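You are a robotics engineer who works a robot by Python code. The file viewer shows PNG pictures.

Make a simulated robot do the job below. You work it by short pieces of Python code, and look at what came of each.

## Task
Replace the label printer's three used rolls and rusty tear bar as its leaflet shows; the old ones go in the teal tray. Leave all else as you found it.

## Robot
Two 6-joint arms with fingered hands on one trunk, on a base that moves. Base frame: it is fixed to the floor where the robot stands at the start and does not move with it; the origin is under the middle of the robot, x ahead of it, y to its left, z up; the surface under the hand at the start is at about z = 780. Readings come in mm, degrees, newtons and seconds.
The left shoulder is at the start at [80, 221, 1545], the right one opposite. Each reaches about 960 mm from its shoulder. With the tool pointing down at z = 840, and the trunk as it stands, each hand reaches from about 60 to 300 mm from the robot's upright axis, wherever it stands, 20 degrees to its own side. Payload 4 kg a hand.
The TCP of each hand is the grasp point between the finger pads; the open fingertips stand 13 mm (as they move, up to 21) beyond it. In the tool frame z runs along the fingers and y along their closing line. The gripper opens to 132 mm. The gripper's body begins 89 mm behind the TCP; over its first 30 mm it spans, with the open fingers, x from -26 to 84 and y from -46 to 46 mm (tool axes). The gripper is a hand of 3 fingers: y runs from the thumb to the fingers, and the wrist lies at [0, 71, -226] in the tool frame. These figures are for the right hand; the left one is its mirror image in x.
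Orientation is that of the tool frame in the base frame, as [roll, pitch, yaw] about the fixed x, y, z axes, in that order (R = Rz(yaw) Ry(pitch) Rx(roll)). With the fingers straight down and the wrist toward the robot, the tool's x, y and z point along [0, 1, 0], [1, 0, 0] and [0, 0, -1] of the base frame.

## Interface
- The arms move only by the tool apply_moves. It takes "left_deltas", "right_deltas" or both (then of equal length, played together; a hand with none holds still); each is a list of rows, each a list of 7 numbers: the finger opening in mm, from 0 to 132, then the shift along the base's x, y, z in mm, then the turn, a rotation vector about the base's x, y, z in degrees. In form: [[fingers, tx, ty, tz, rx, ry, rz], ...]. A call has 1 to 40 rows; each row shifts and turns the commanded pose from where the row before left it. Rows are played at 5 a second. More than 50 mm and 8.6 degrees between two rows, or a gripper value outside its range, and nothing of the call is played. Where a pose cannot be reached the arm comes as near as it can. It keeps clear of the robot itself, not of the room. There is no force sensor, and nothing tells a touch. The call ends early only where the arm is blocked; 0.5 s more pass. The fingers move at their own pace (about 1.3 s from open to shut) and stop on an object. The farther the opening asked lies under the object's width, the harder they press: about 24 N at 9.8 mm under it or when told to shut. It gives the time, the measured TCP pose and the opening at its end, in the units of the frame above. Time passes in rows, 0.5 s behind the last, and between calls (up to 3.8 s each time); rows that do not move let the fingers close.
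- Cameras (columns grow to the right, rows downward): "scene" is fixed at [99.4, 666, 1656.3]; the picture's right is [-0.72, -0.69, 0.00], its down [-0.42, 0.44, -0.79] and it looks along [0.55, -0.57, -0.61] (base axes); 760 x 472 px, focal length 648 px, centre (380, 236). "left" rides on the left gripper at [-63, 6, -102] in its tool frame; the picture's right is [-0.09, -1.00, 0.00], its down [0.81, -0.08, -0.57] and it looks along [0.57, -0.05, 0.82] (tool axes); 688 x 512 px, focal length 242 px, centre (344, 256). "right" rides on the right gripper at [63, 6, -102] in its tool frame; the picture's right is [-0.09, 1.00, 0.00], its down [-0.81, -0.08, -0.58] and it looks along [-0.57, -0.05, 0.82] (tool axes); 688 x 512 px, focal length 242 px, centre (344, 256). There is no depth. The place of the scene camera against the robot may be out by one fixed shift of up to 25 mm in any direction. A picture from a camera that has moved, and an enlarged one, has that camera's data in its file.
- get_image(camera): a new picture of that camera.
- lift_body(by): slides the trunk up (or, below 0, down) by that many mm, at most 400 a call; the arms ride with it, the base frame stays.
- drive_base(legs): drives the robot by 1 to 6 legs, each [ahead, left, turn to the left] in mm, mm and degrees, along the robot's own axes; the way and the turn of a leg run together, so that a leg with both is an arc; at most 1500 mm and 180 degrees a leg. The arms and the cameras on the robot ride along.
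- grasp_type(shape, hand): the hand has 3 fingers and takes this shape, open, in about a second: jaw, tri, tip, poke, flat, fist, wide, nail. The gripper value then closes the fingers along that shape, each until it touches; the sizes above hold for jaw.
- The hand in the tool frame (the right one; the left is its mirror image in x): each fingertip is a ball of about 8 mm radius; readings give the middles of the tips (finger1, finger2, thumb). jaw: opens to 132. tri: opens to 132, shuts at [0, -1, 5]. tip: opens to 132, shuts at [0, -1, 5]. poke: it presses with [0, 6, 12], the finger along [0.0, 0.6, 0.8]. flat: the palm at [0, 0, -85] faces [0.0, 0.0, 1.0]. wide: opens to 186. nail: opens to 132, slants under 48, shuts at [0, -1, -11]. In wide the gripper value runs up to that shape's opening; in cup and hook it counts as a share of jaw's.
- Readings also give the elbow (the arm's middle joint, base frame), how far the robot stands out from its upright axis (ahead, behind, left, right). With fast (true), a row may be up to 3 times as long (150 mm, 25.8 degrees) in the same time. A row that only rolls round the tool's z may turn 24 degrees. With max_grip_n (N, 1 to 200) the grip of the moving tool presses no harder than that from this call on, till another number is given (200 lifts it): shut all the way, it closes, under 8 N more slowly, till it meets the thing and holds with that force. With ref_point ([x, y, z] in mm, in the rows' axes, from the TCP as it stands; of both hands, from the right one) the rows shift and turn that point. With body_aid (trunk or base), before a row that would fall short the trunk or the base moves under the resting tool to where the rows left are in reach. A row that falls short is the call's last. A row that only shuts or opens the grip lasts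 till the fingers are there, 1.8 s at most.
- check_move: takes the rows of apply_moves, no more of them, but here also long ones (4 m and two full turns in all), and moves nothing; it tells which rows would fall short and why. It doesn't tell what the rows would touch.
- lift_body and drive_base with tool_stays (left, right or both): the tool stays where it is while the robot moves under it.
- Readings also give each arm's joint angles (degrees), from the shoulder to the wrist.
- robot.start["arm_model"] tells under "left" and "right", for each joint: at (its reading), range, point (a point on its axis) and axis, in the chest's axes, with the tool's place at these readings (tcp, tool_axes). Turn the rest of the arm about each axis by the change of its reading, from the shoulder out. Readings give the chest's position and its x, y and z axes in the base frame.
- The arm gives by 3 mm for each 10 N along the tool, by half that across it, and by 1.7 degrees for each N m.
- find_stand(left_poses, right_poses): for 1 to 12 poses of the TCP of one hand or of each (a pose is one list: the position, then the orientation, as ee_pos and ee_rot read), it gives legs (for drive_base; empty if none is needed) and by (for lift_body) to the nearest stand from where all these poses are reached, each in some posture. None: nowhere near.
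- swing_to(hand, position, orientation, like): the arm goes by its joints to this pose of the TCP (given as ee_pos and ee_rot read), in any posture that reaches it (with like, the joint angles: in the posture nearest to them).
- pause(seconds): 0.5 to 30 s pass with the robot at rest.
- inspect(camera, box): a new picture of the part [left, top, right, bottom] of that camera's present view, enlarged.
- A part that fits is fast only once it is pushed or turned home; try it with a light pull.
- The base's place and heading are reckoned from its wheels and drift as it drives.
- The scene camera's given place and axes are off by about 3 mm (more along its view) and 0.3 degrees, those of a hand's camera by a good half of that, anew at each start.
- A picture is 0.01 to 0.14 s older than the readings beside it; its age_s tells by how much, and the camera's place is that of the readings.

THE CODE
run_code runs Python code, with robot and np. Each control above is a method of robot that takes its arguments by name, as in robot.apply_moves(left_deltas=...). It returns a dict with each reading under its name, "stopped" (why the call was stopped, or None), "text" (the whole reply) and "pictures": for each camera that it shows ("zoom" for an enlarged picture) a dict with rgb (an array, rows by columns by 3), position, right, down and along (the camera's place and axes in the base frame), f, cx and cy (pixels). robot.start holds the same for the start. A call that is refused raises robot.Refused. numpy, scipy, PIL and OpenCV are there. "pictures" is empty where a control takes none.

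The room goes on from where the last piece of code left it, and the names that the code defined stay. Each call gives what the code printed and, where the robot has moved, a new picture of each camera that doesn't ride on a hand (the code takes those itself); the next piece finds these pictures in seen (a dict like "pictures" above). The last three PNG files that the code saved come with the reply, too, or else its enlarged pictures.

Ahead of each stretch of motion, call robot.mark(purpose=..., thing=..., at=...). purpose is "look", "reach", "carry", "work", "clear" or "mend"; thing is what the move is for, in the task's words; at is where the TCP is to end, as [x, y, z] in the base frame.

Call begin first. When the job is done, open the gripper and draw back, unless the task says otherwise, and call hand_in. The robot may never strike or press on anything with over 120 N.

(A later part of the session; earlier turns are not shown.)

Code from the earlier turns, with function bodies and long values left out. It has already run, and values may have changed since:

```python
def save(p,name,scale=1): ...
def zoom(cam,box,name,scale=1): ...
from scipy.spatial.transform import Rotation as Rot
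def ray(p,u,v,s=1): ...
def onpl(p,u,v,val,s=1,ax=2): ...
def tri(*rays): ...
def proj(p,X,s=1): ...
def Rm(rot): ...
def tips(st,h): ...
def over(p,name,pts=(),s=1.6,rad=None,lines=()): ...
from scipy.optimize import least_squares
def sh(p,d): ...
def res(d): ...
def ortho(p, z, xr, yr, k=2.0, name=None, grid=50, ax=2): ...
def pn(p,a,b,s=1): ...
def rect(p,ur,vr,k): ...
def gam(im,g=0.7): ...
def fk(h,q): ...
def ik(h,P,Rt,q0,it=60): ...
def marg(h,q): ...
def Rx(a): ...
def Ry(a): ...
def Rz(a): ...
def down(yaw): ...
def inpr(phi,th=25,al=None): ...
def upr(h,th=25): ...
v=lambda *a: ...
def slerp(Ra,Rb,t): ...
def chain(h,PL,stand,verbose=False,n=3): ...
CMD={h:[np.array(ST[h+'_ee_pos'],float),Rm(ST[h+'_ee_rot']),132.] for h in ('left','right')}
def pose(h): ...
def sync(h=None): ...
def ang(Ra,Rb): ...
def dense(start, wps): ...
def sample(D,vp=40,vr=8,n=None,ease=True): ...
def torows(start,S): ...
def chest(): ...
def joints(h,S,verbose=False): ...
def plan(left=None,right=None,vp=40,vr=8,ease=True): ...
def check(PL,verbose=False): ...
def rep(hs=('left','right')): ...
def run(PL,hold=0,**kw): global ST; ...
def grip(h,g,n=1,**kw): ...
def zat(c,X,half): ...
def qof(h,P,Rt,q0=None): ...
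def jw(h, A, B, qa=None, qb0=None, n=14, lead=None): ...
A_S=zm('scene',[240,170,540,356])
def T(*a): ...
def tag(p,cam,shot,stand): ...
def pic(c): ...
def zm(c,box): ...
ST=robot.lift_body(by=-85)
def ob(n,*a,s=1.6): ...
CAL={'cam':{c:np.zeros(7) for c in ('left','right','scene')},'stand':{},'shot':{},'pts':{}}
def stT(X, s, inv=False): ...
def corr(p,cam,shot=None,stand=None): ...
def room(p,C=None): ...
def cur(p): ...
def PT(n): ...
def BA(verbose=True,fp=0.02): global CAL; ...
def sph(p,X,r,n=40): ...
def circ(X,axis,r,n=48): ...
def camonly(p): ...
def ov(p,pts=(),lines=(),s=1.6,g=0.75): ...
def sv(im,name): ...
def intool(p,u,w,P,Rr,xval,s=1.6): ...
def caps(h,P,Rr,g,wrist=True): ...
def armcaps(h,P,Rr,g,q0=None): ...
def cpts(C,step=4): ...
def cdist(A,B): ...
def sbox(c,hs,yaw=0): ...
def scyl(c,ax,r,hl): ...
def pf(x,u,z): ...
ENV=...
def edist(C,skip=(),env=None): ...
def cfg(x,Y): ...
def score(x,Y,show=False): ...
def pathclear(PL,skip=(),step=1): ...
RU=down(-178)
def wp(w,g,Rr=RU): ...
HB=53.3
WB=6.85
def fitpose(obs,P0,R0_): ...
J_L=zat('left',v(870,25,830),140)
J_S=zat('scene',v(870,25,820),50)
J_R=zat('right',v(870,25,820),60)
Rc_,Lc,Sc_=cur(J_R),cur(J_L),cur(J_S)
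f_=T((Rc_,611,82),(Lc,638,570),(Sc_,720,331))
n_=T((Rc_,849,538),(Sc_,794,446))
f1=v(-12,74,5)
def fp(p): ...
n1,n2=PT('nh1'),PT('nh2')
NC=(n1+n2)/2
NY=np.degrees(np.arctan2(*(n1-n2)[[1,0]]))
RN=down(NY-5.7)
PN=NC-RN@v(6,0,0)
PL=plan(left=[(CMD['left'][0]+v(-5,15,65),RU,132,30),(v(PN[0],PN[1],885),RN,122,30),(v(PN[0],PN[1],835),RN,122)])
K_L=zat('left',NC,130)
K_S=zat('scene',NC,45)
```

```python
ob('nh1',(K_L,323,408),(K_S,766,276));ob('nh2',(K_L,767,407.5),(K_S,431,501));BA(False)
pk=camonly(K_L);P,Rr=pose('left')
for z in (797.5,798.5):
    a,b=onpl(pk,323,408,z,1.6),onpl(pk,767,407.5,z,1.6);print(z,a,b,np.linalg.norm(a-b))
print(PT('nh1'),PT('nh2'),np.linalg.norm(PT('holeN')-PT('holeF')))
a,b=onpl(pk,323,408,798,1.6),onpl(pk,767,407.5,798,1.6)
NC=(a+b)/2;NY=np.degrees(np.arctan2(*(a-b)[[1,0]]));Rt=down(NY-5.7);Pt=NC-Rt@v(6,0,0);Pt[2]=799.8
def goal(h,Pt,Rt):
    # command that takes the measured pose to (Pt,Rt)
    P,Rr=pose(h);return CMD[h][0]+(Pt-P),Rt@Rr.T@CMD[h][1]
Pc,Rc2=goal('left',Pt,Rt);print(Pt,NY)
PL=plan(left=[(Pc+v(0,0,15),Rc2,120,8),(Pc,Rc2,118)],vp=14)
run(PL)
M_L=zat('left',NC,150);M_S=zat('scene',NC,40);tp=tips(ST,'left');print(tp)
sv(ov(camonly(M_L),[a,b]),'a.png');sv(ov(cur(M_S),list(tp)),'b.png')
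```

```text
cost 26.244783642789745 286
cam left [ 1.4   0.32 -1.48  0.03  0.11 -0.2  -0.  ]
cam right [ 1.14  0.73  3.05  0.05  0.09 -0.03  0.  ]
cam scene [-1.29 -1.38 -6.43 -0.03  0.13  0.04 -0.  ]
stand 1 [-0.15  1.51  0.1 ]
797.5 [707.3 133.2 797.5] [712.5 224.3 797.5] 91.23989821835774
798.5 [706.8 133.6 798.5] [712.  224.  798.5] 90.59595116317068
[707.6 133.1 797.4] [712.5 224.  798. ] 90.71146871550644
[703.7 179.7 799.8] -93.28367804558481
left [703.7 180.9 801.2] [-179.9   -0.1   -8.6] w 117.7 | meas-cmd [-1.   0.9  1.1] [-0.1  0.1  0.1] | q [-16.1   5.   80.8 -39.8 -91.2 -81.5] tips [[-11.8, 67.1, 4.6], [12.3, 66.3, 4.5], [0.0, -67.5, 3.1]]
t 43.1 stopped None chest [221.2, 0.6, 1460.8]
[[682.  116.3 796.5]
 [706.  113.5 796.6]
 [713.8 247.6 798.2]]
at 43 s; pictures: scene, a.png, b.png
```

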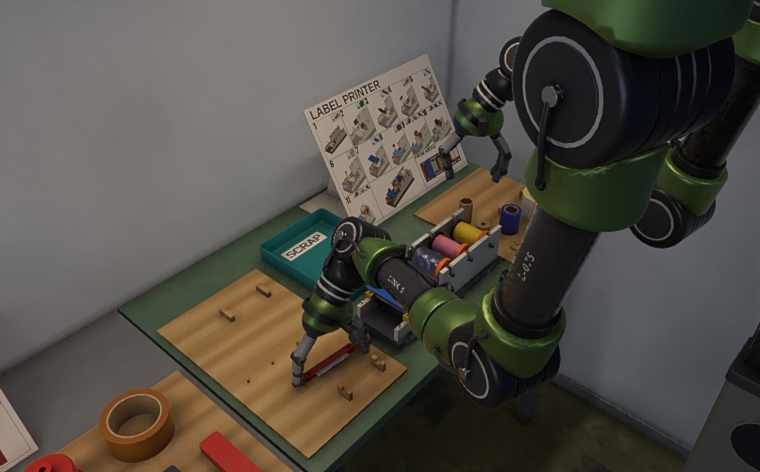

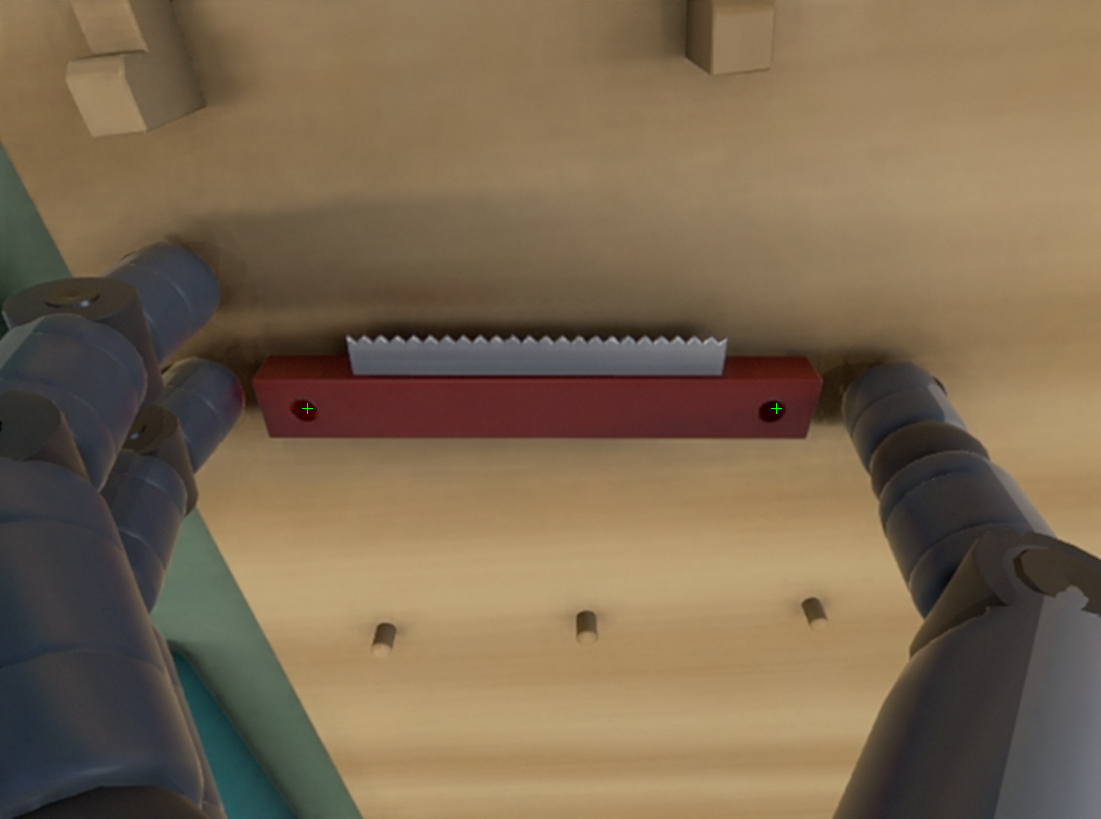

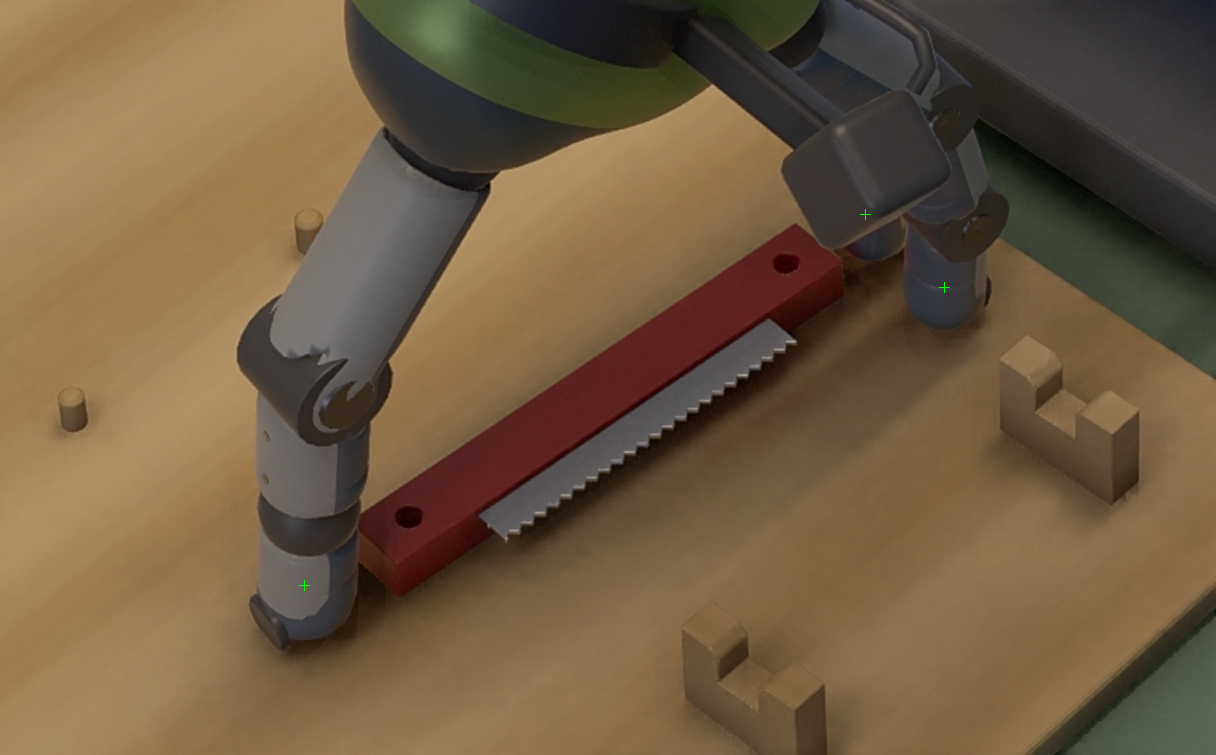

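```python
P,Rr,_=CMD['left'];P=P+v(0.3,-1.2,0)
run({'left':[[P,Rr,112],[P,Rr,94]]},max_grip_n=14)
M_L=zat('left',NC,150);sv(ov(camonly(M_L),[a,b]),'a.png')
robot.mark(purpose='carry',thing='new tear bar',at=[699,65,840])
run({'left':[[P+v(0,0,z),Rr,94] for z in (4,10,18,26)]})
N_L=zat('left',NC+v(0,0,26),150);N_S=zat('scene',NC+v(0,0,20),40);tp=tips(ST,'left');print(tp)
sv(ov(camonly(N_L)),'b.png');sv(ov(cur(N_S),list(tp)),'c.png')
```

```text
left [704.4 177.1 803.1] [179.8  -0.2  -8.6] w 110.0 | meas-cmd [-0.6 -1.7  3. ] [-0.4  0.1  0.1] | q [-16.3   5.2  80.8 -39.5 -91.5 -81.6] tips [[-12.1, 59.0, 7.2], [11.7, 62.5, 6.4], [0.0, -57.1, 5.2]]
t 44.1 stopped None chest [220.2, 0.7, 1460.2]
left [704.6 178.  825.9] [-179.8   -0.2   -8.5] w 98.9 | meas-cmd [-0.4 -0.8 -0.2] [0.  0.  0.2] | q [-16.6   4.4  85.7 -40.  -94.8 -84. ] tips [[-12.5, 51.1, 7.1], [11.7, 61.6, 4.5], [-0.1, -57.1, 4.0]]
t 45.6 stopped None chest [222.0, 0.3, 1460.1]
[[684.7 129.3 818.6]
 [707.1 115.4 821.2]
 [713.  234.5 822.1]]
at 46 s; pictures: scene, a.png, b.png, c.png
```

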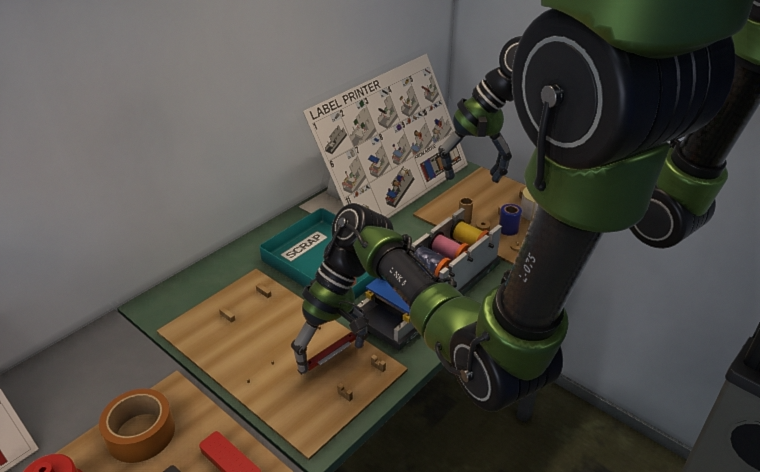

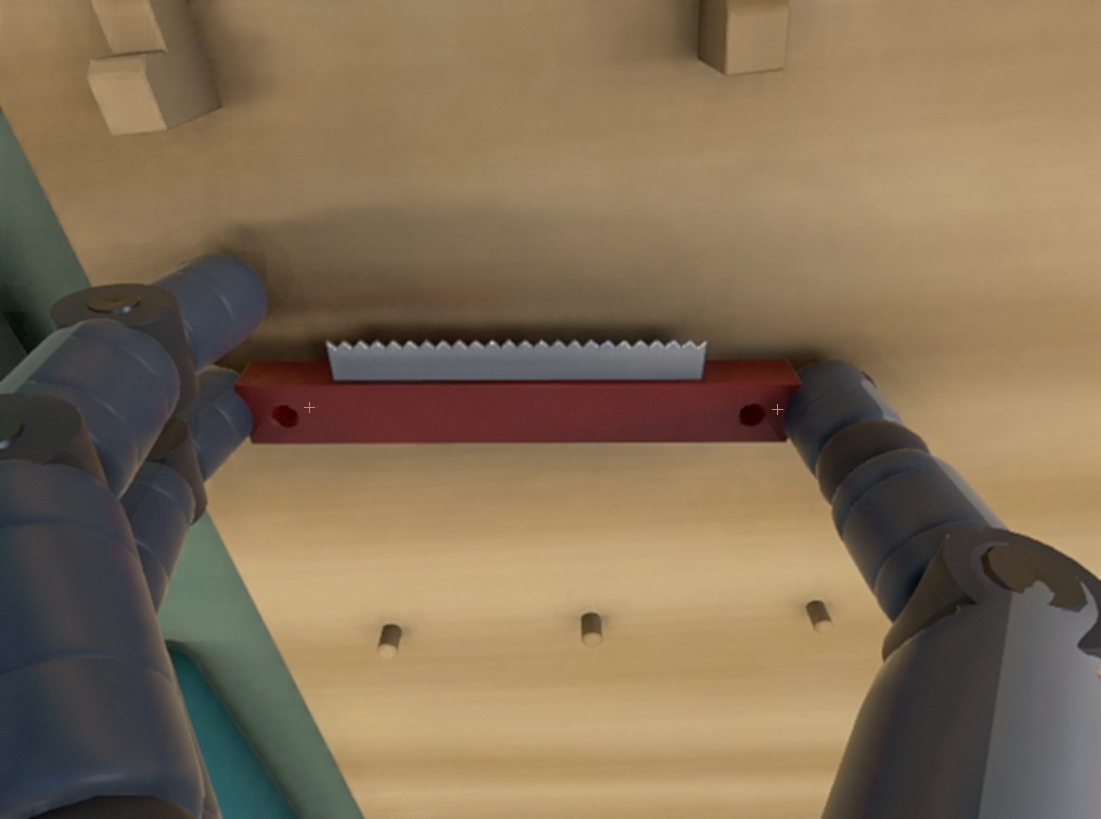

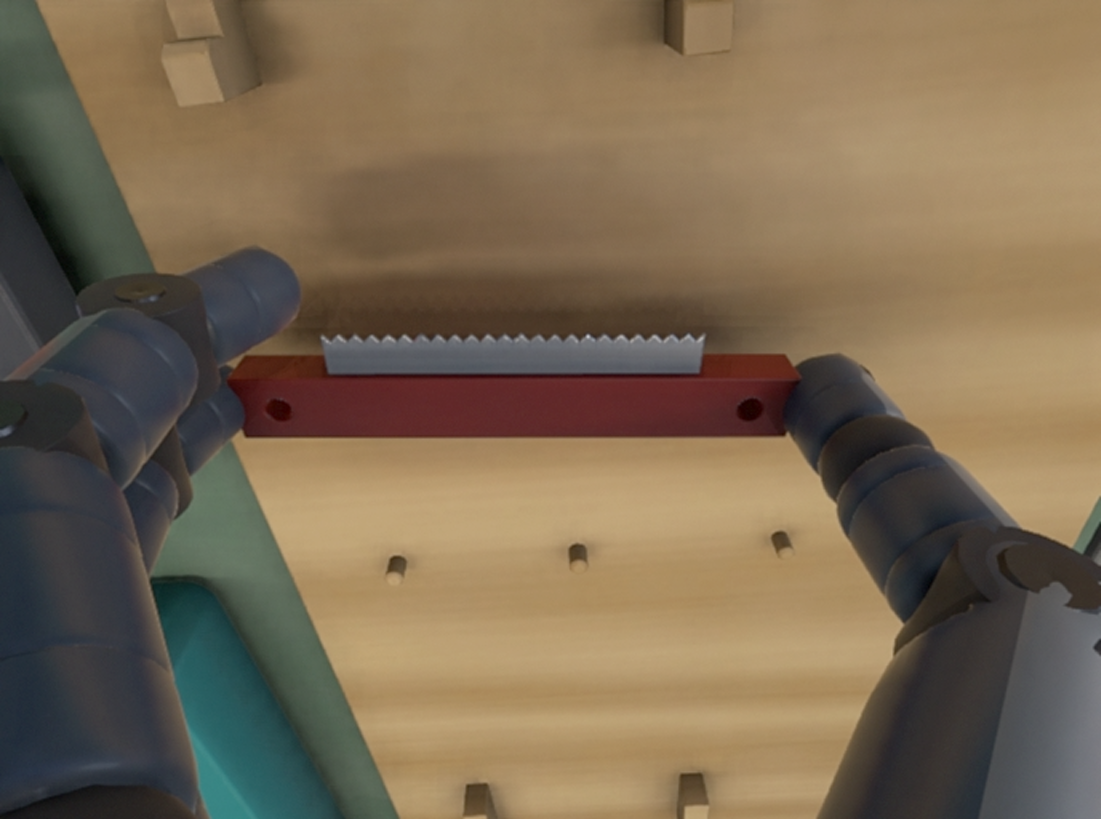

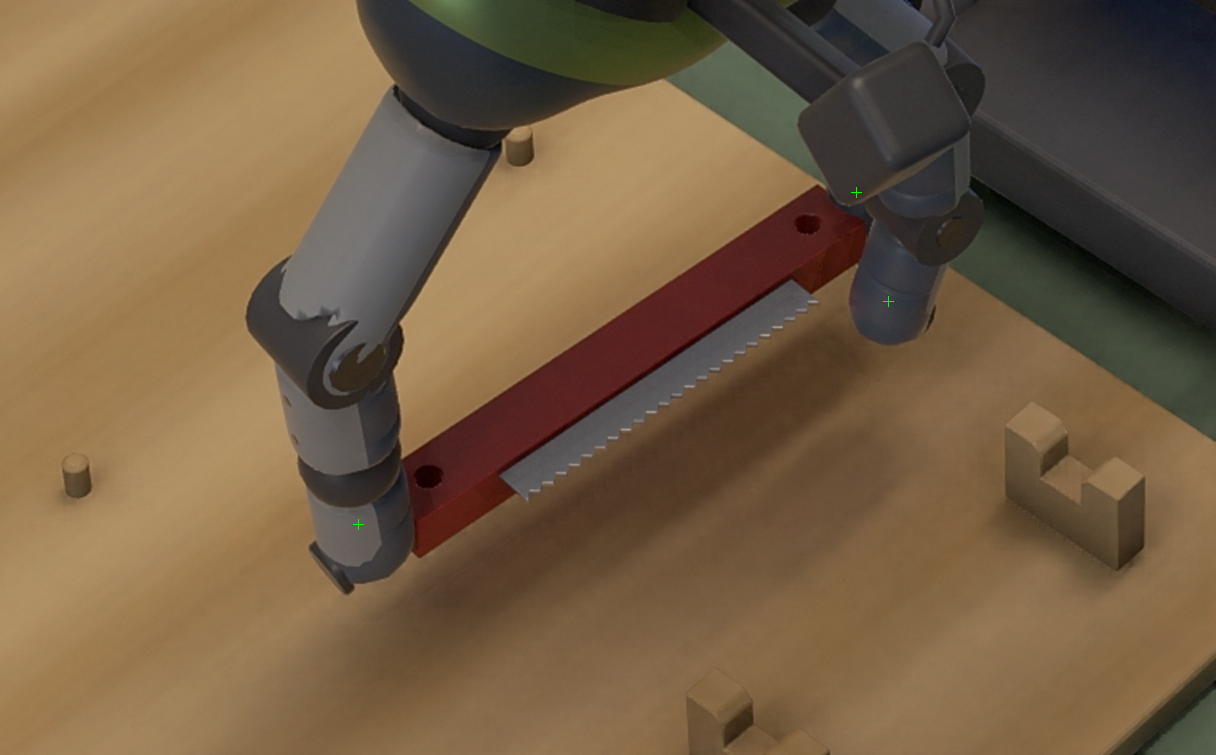

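```python
Lc,Sc_=camonly(N_L),cur(N_S);P,Rr=pose('left')
HS=45.35
# bar frame: x toward the thumb end, y to blade, z up
obs=[(Lc,278.5,410,(-HS,0,0)),(Lc,750,409.5,(HS,0,0)),(Lc,228,380,(-HB,WB,0)),(Lc,801,379.5,(HB,WB,0)),(Lc,245,436,(-HB,-WB,0)),(Lc,784,435,(HB,-WB,0)),(Lc,247,355,(-HB,WB,-10.3)),(Lc,785,354,(HB,WB,-10.3))]
Pb,Rb,e=fitpose(obs,NC+v(0,0,26),Rz(86.7));print(Pb,Rot.from_matrix(Rb).as_euler('xyz',degrees=True),e)
print('scene check',proj(Sc_,Pb+Rb@v(-HS,0,0),1.6),proj(Sc_,Pb+Rb@v(HS,0,0),1.6),'seen (807,224) (429,476)')
# same fit for the picture with the bar on the board (roll known zero)
Lm=camonly(M_L)
obs0=[(Lm,285,416,(-HS,0,0)),(Lm,752,414.5,(HS,0,0)),(Lm,235,385,(-HB,WB,0)),(Lm,801,385,(HB,WB,0)),(Lm,252,443,(-HB,-WB,0)),(Lm,786,441,(HB,-WB,0)),(Lm,252,363,(-HB,WB,-10.3)),(Lm,786,361,(HB,WB,-10.3))]
Pb0,Rb0,e=fitpose(obs0,NC,Rz(86.7));print('on board',Pb0,Rot.from_matrix(Rb0).as_euler('xyz',degrees=True),e)
BT=(Rr.T@(Pb-P),Rr.T@Rb);print(BT[0])
```

```text
[709.6 173.7 824.2] [ 0.7 -0.1 87. ] [ 0.2  0.1  0.8  0.  -0.7 -0.3 -0.6 -0.4  1.5  2.7  0.3  3.  -0.1 -2.7 -1.3 -2.2]
scene check [805.8 216.7] [425.9 470.3] seen (807,224) (429,476)
on board [710.5 174.3 798.9] [-0.7  0.8 86.7] [-0.1  0.2  0.7  0.4 -0.9  0.4  0.1 -0.8  0.3  2.4 -0.1  2.6  1.6 -3.3 -1.7 -2.2]
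[5.6 3.6 1.7]
at 46 s; pictures: none, as the robot has not moved
```

```python
BT=(v(6.3,3.6,2.8),Rr.T@Rz(87.0))
hN,hF=PT('holeN'),PT('holeF');BC=(hN+hF)/2;BY=np.degrees(np.arctan2(*(hF-hN)[[1,0]]));print(BC,BY)
Rt=Rz(BY)@BT[1].T;Pt=BC+v(0,0,23)-Rt@BT[0]
Pc,Rc2=goal('left',Pt,Rt)
PL=plan(left=[(v(704,160,880),slerp(CMD['left'][1],Rc2,0.25),94,25),(Pc+v(0,8,16),Rc2,94,12),(Pc,Rc2,94)],vp=28,vr=7)
check(PL);pathclear(PL);run(PL)
O_L=zat('left',BC+v(0,0,12),125);O_S=zat('scene',BC+v(0,0,10),36)
O_L1=zat('left',hN+v(0,0,10),45);O_L2=zat('left',hF+v(0,0,10),45)
sv(ov(camonly(O_L),[hN-v(0,0,2.7),hF-v(0,0,2.7)]),'a.png');sv(ov(cur(O_S)),'b.png')
sv(np.hstack([ov(camonly(O_L1),s=1),ov(camonly(O_L2),s=1)]),'c.png')
```

```text
[698.9  58.6 839.1] 2.207885236717839
left 15 rows; min margin 15.0 end [ -24.4   -2.1   99.3  -15.   -59.8 -156.1]
every row is in reach
left fingertips at the last pose, as now bent (base frame): [[653.0, 80.0, 857.0], [641.0, 57.0, 859.0], [760.0, 62.0, 861.0]]
{'left': (14.8, 'plate', 'fa_dist', 14), 'arms': (np.float64(196.6), 'ball', 'th_dip', 14)}
left [704.1  64.3 864.2] [-179.7   -0.1  -93.3] w 97.2 | meas-cmd [ 0.8 -1.3 -0.8] [ 0.1 -0.1  0.2] | q [ -25.1   -2.6  100.1  -15.8  -60.1 -155.2] tips [[-12.6, 50.5, 6.3], [11.9, 62.8, 3.4], [-0.1, -57.1, 4.0]]
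t 49.2 stopped None chest [221.8, 0.2, 1460.1]
at 49 s; pictures: scene, a.png, b.png, c.png
```

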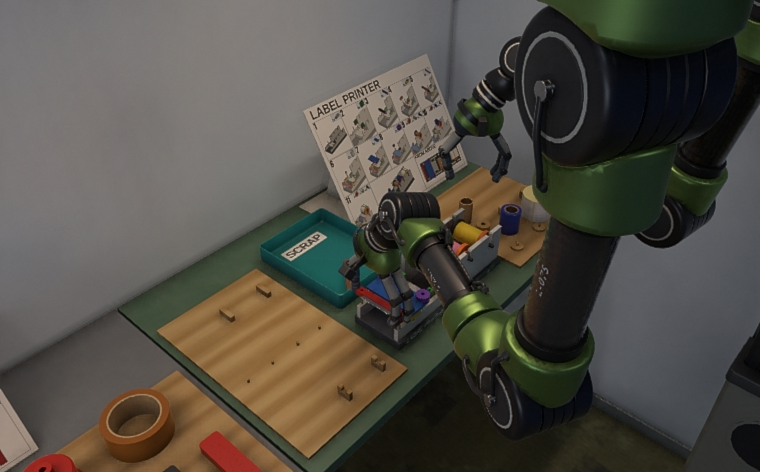

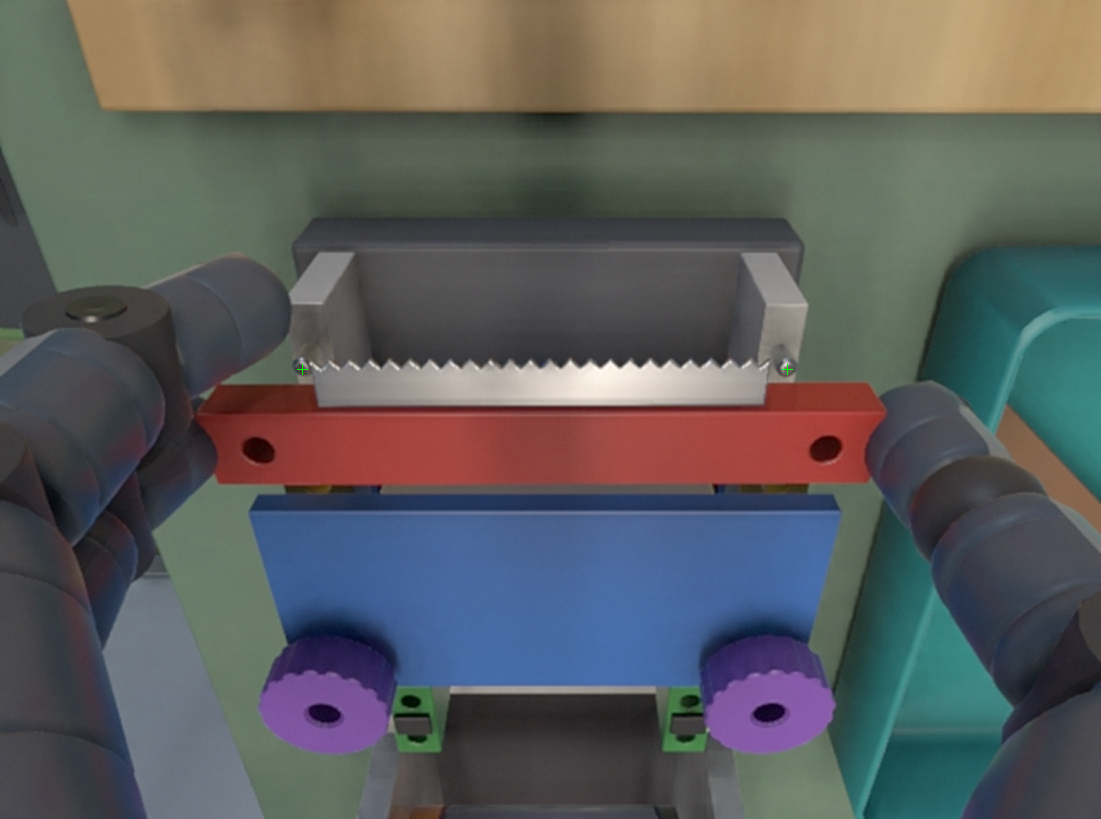

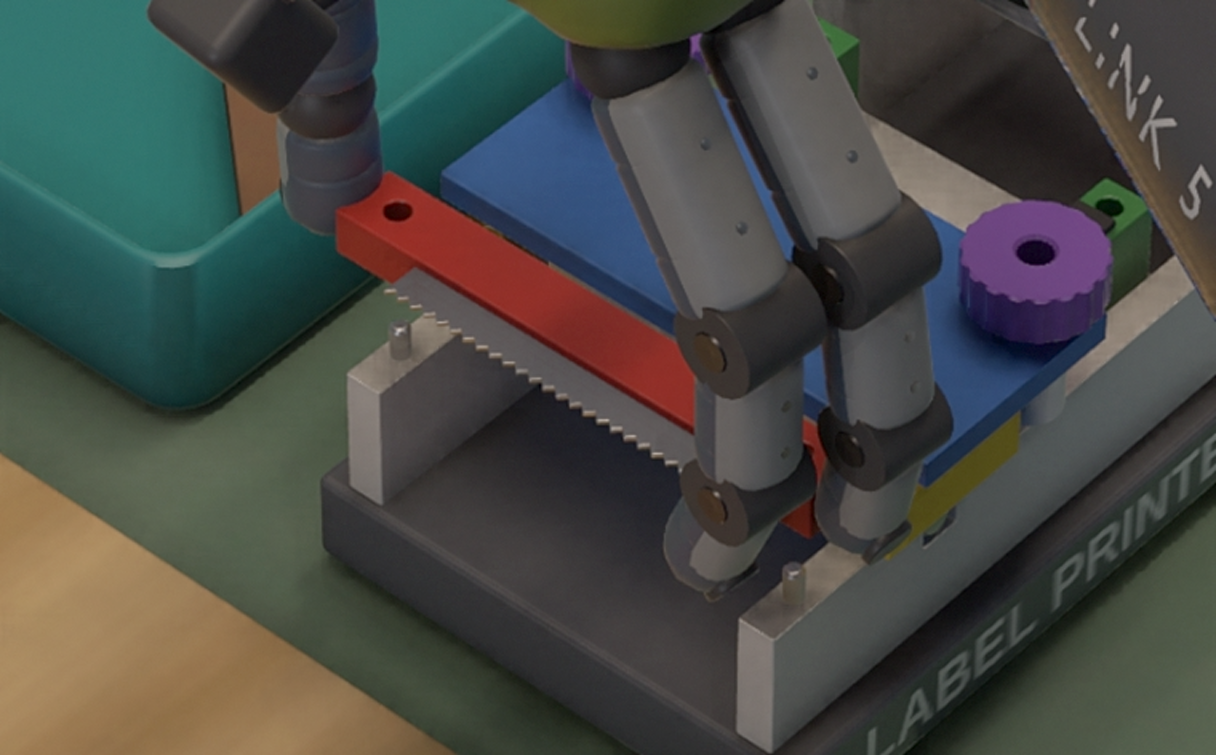

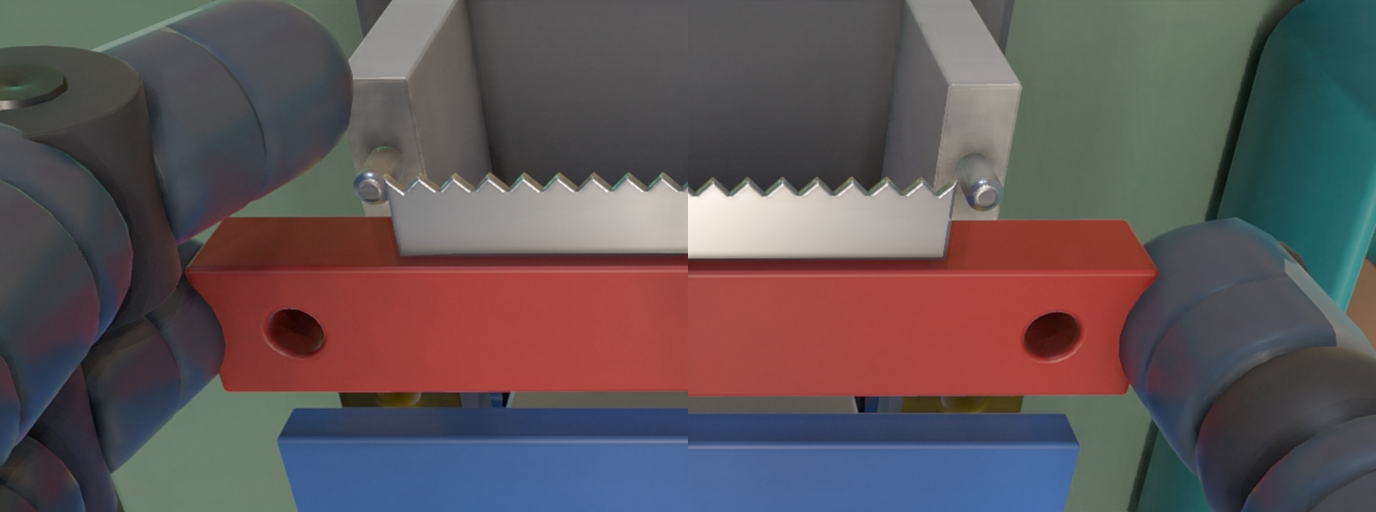

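```python
p1,p2=camonly(O_L1),camonly(O_L2)
def pair(a,b,dist,z0):
    f=lambda z:np.linalg.norm(onpl(p1,*a,z[0])-onpl(p2,*b,z[0]))-dist
    z=least_squares(f,[z0]).x[0];return onpl(p1,*a,z),onpl(p2,*b,z)
with np.printoptions(precision=2):
    H1,H2=pair((295,333),(364,336),90.7,862);Q1,Q2=pair((370,187),(296,194),90.7,836)
    print(H1,H2,Q1,Q2,Q1-H1,Q2-H2)
    Sc_=cur(O_S)
    print('tri far hole',tri(ray(p2,364,336),ray(Sc_,398,211,1.6)),'far pin',tri(ray(p2,296,194),ray(Sc_,400,326,1.6)),'near pin',tri(ray(p1,370,187),ray(Sc_,794,568,1.6)))
    print('scene far hole at H2 z',onpl(Sc_,398,211,H2[2],1.6),'far pin at Q2 z',onpl(Sc_,400,326,Q2[2],1.6))
```

```text
[654.02  56.36 862.92] [744.65  59.95 862.92] [653.65  57.33 836.01] [744.29  60.53 836.01] [ -0.37   0.97 -26.91] [ -0.35   0.57 -26.91]
tri far hole (array([745.18,  59.13, 861.63]), array([0.01, 0.01])) far pin (array([744.49,  60.07, 835.3 ]), array([0.1, 0.1])) near pin (array([653.58,  57.11, 835.99]), array([0.19, 0.19]))
scene far hole at H2 z [744.16  60.15 862.92] far pin at Q2 z [743.93  60.5  836.01]
at 49 s; pictures: none, as the robot has not moved
```

```python
P,Rr,_=CMD['left'];P1=P+v(-0.35,0.9,-14);R1=Rz(-0.25)@Rr
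run({'left':[[P+v(-0.35,0.9,-6),R1,94],[P+v(-0.35,0.9,-11.5),R1,94],[P1,R1,94]]})
O_L=zat('left',BC+v(0,0,5),140);O_S=zat('scene',BC+v(0,0,5),30)
sv(ov(camonly(O_L),[PT('knobN'),PT('knobF'),PT('blueN'),PT('blueF')]),'a.png')
Sc_=cur(O_S);sv(ov(Sc_,[hF+v(0,0,z) for z in (-3,0,5,9)]+[hN+v(0,0,z) for z in (-3,0,5,9)]),'b.png')
```

```text
left [701.9  65.3 849.6] [-179.8   -0.2  -93.8] w 97.2 | meas-cmd [-1.  -1.2 -1.4] [ 0. -0. -0.] | q [ -24.9   -2.8   97.8  -15.7  -57.7 -155.2] tips [[-12.6, 50.5, 6.3], [11.9, 62.8, 3.4], [-0.1, -57.1, 4.0]]
t 50.3 stopped None chest [221.7, 0.2, 1460.1]
at 50 s; pictures: scene, a.png, b.png
```

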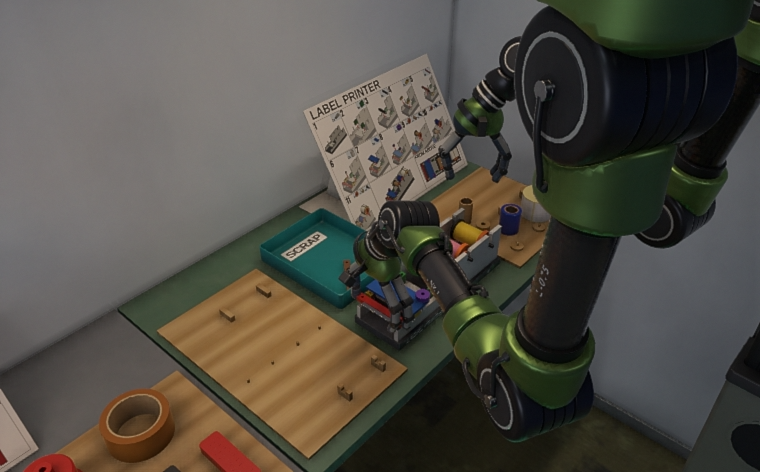

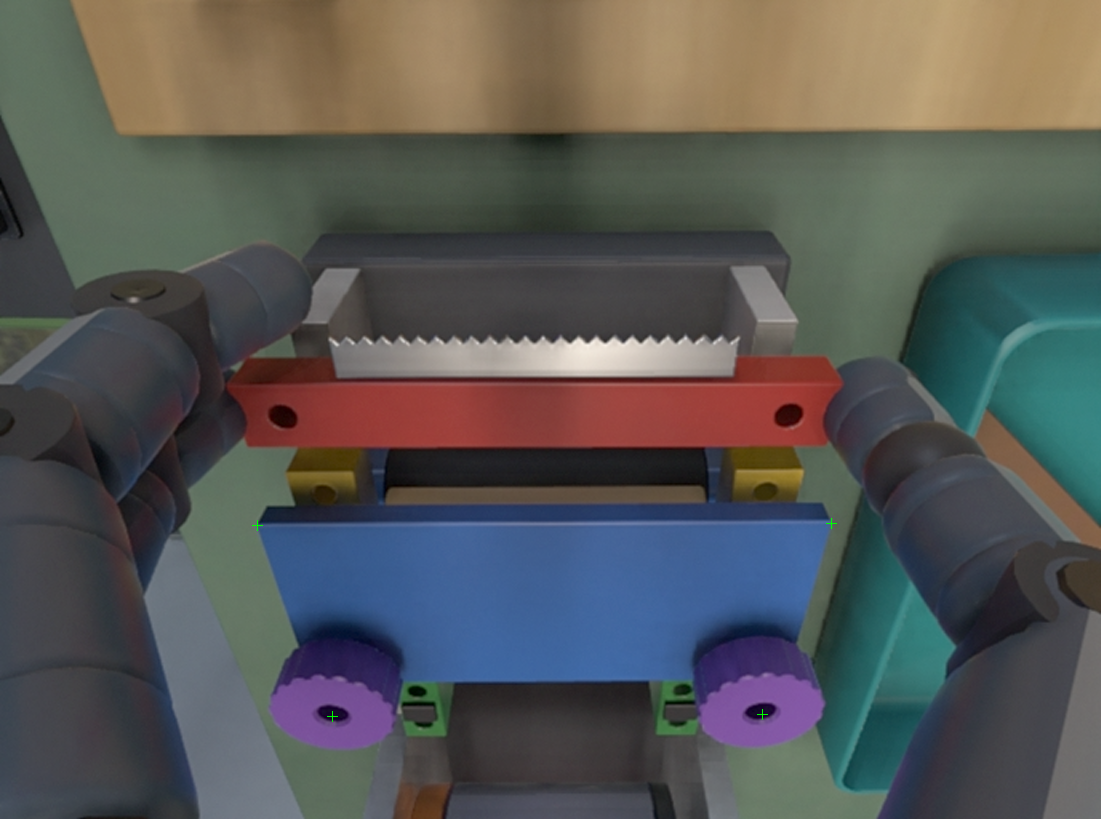

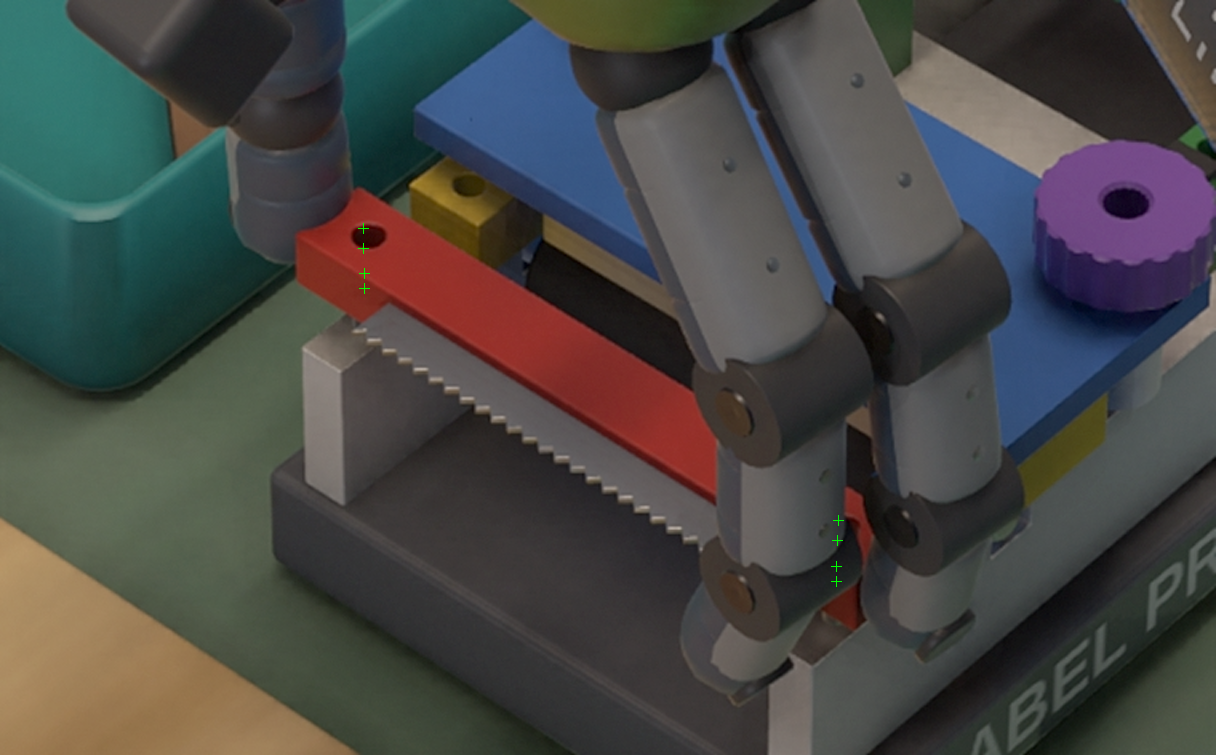

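```python
ob('knobN',(O_L,333,713.5),(O_S,1126,202));ob('knobF',(O_L,762,711.5));ob('blueN',(O_L,258,525));ob('blueF',(O_L,831,521.5),(O_S,415,108));ob('lboard',(O_L,119,132))
BA(False)
hN,hF=PT('holeN'),PT('holeF');Lc,Sc_=cur(O_L),cur(O_S)
with np.printoptions(precision=2):
    print(CAL['shot'][('left',O_L['shot'])],hN,hF)
    x,e=T((Lc,789,415),(Sc_,368,236));print('far hole',x,e,x-hF)
    for z in (847,848,849): print(z,onpl(Lc,283,416,z,1.6)-hN,onpl(Lc,789,415,z,1.6)-hF,np.linalg.norm(onpl(Lc,283,416,z,1.6)-onpl(Lc,789,415,z,1.6)))
```

```text
cost 27.688030158829456 306
cam left [ 1.5   0.41 -1.61  0.02  0.1  -0.21 -0.  ]
cam right [ 1.15  0.73  3.05  0.06  0.09 -0.03  0.  ]
cam scene [-1.21 -1.24 -6.67 -0.02  0.12  0.05 -0.  ]
stand 1 [-0.21  1.55  0.1 ]
[-0.03  0.02  0.15 -0.02  0.01 -0.01] [653.68  56.86 838.86] [744.39  60.34 839.1 ]
far hole [743.29  60.35 847.44] [0.07 0.07] [-1.1   0.02  8.34]
847 [-1.19  0.23  8.14] [-0.93 -0.36  7.9 ] 91.0112984825382
848 [-0.73  0.91  9.14] [-1.33  0.29  8.9 ] 90.15357198839042
849 [-0.28  1.58 10.14] [-1.73  0.94  9.9 ] 89.29584549424278
at 50 s; pictures: none, as the robot has not moved
```

```python
robot.mark(purpose='work',thing='new tear bar',at=[703,65,840])
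P,Rr,_=CMD['left'];P=P+v(0.9,-0.2,0)
run({'left':[[P+v(0,0,z),Rr,94] for z in (-0.3,-2,-4,-6,-8,-9.8)]})
O_L=zat('left',BC,140);O_S=zat('scene',BC+v(0,0,5),30)
sv(ov(camonly(O_L),[hN,hF,PT('knobN'),PT('knobF')]),'a.png');sv(ov(cur(O_S),[hF,hN]),'b.png')
```

```text
left [704.8  66.3 843.7] [-179.8   -0.3  -93.8] w 96.7 | meas-cmd [1.  0.  2.5] [-0.1  0.  -0. ] | q [ -24.6   -2.3   96.1  -15.6  -56.4 -155.2] tips [[-12.6, 50.5, 6.3], [11.8, 64.4, 3.9], [0.3, -55.5, 4.3]]
t 52.1 stopped None chest [220.1, 1.4, 1459.8]
at 52 s; pictures: scene, a.png, b.png
```

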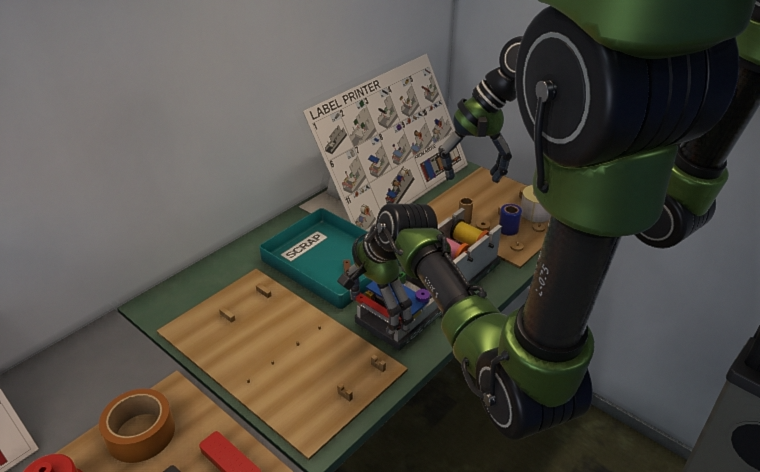

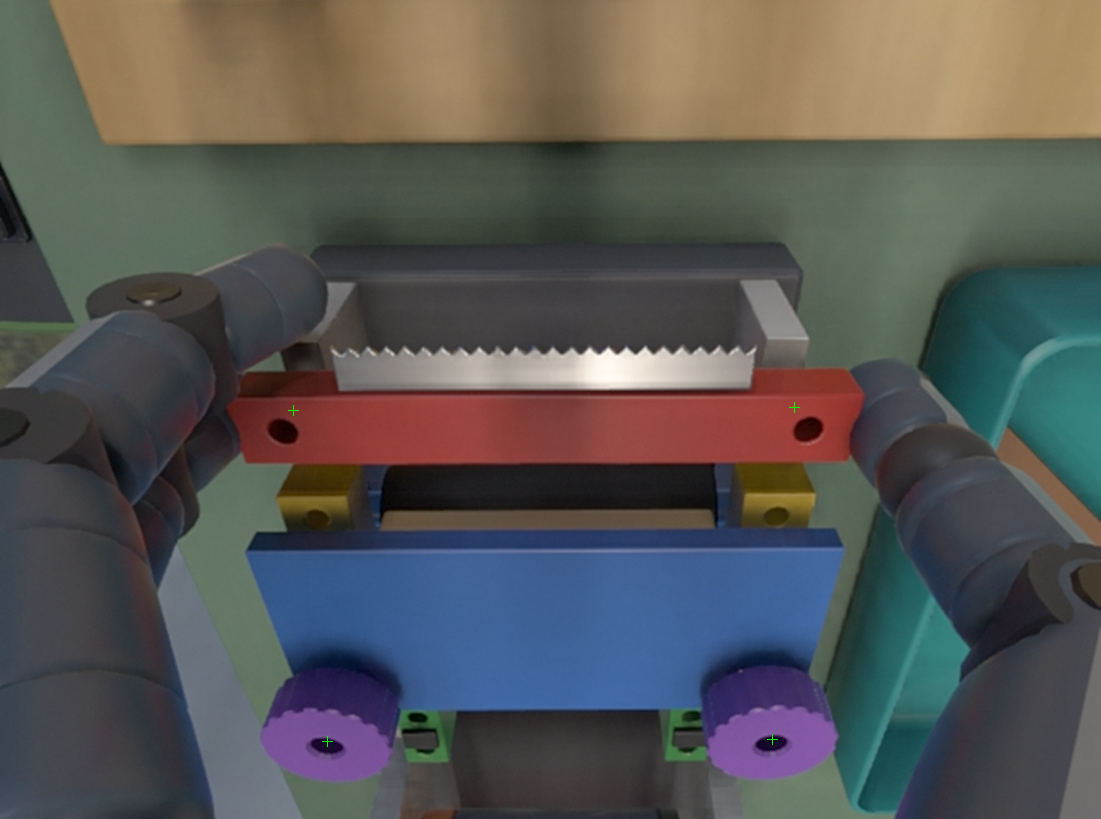

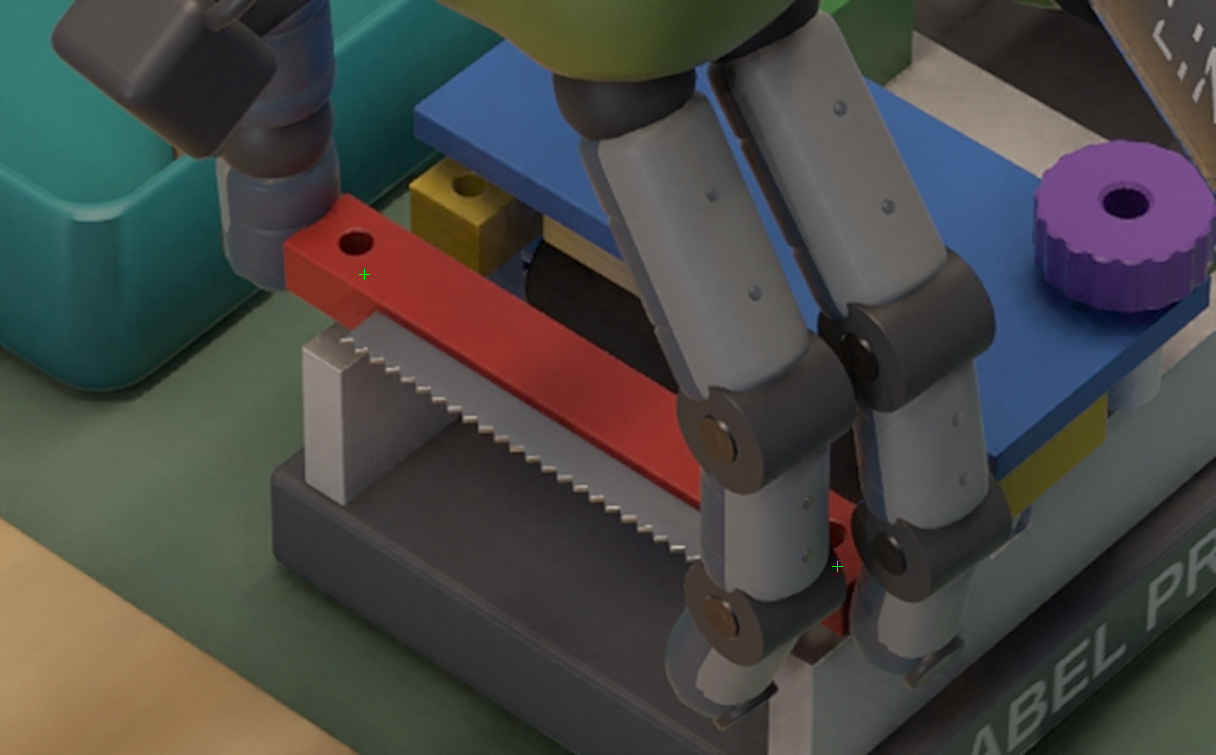

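```python
ob('knobN',(O_L,326,745));ob('knobF',(O_L,772,743));ob('blueN',(O_L,247,550));ob('blueF',(O_L,844,547));ob('lboard',(O_L,106,143))
BA(False)
hN,hF=PT('holeN'),PT('holeF');Lc,Sc_=cur(O_L),cur(O_S)
with np.printoptions(precision=2):
    print(CAL['shot'][('left',O_L['shot'])],hN,hF)
    x,e=T((Lc,808,429),(Sc_,356,242));print('far hole',x,e,x-hF)
    x,e=T((Lc,283,431),(Sc_,829,534));print('near hole',x,e,x-hN)
    for z in (845,846): print(z,onpl(Lc,283,431,z,1.6)-hN,onpl(Lc,808,429,z,1.6)-hF,np.linalg.norm(onpl(Lc,283,431,z,1.6)-onpl(Lc,808,429,z,1.6)))
    obs=[(Lc,283,431,(-HS,0,0)),(Lc,808,429,(HS,0,0)),(Lc,228,398,(-HB,WB,0)),(Lc,864,394,(HB,WB,0)),(Lc,245,462,(-HB,-WB,0)),(Lc,848,460,(HB,-WB,0)),(Lc,243,373,(-HB,WB,-10.)),(Lc,848,369,(HB,WB,-10.)),
      (Sc_,356,242,(HS,0,0)),(Sc_,285,241,(HB,WB,0)),(Sc_,347,194,(HB,-WB,0)),(Sc_,287,289,(HB,WB,-10))]
    Pb,Rb,e=fitpose(obs,(hN+hF)/2+v(0,0,6),Rz(2));print(Pb-(hN+hF)/2,Rot.from_matrix(Rb).as_euler('xyz',degrees=True),e)
    print('bottom of holes',Pb+Rb@v(-HS,0,-10)-hN,Pb+Rb@v(HS,0,-10)-hF)
```

```text
cost 30.269791898061083 322
cam left [ 1.44  0.27 -1.68  0.01  0.09 -0.21 -0.  ]
cam right [ 1.11  0.77  2.92  0.05  0.1  -0.02  0.  ]
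cam scene [-1.35 -0.99 -6.79 -0.    0.13  0.04 -0.  ]
stand 1 [-0.18  1.62  0.07]
[ 0.04  0.33 -0.02  0.13  0.02 -0.04] [653.6   56.74 838.9 ] [744.29  60.25 839.17]
far hole [745.08  60.91 845.55] [0.08 0.08] [0.79 0.66 6.38]
near hole [654.19  57.91 845.7 ] [0.06 0.06] [0.59 1.17 6.8 ]
845 [0.23 0.61 6.1 ] [1.01 0.2  5.83] 91.52691339915685
846 [0.72 1.31 7.1 ] [0.6  0.87 6.83] 90.62787099502329
[1.13 1.16 7.21] [-1.02  1.03  1.39] [-0.25  1.17  1.59  0.   -3.26 -0.05  0.14  0.75  1.16  2.82 -1.58  0.65  4.01 -4.08 -3.43 -2.57 -0.8  -1.48 -1.13 -0.34  0.98 -1.44  0.07  1.5 ]
bottom of holes [ 0.98  1.63 -1.84] [ 0.94  0.32 -3.74]
at 52 s; pictures: none, as the robot has not moved
```

```python
robot.mark(purpose='mend',thing='new tear bar',at=[703,65,846])
P,Rr,_=CMD['left']
run({'left':[[P+v(-0.1,-0.2,3),Rr,94],[P+v(-0.2,-0.4,5.5),Rr,94]]},hold=1)
def barlook():
    global O_L,O_S
    O_L=zat('left',BC,140);O_S=zat('scene',BC+v(0,0,5),30)
    sv(ov(camonly(O_L),[hN+v(0,0,7),hF+v(0,0,7),PT('knobN'),PT('knobF')]),'a.png');sv(ov(cur(O_S),[hF+v(0,0,7),hN+v(0,0,7),hF]),'b.png')
barlook()
```

```text
left [704.9  64.9 845.7] [-179.8   -0.2  -93.8] w 95.9 | meas-cmd [ 1.3 -1.  -1. ] [ 0. -0. -0.] | q [ -24.7   -2.5   96.8  -15.7  -56.9 -155.2] tips [[-12.6, 50.5, 6.3], [11.8, 61.6, 3.8], [0.0, -56.4, 3.8]]
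t 53.4 stopped None chest [222.7, 0.1, 1460.1]
at 53 s; pictures: scene, a.png, b.png
```

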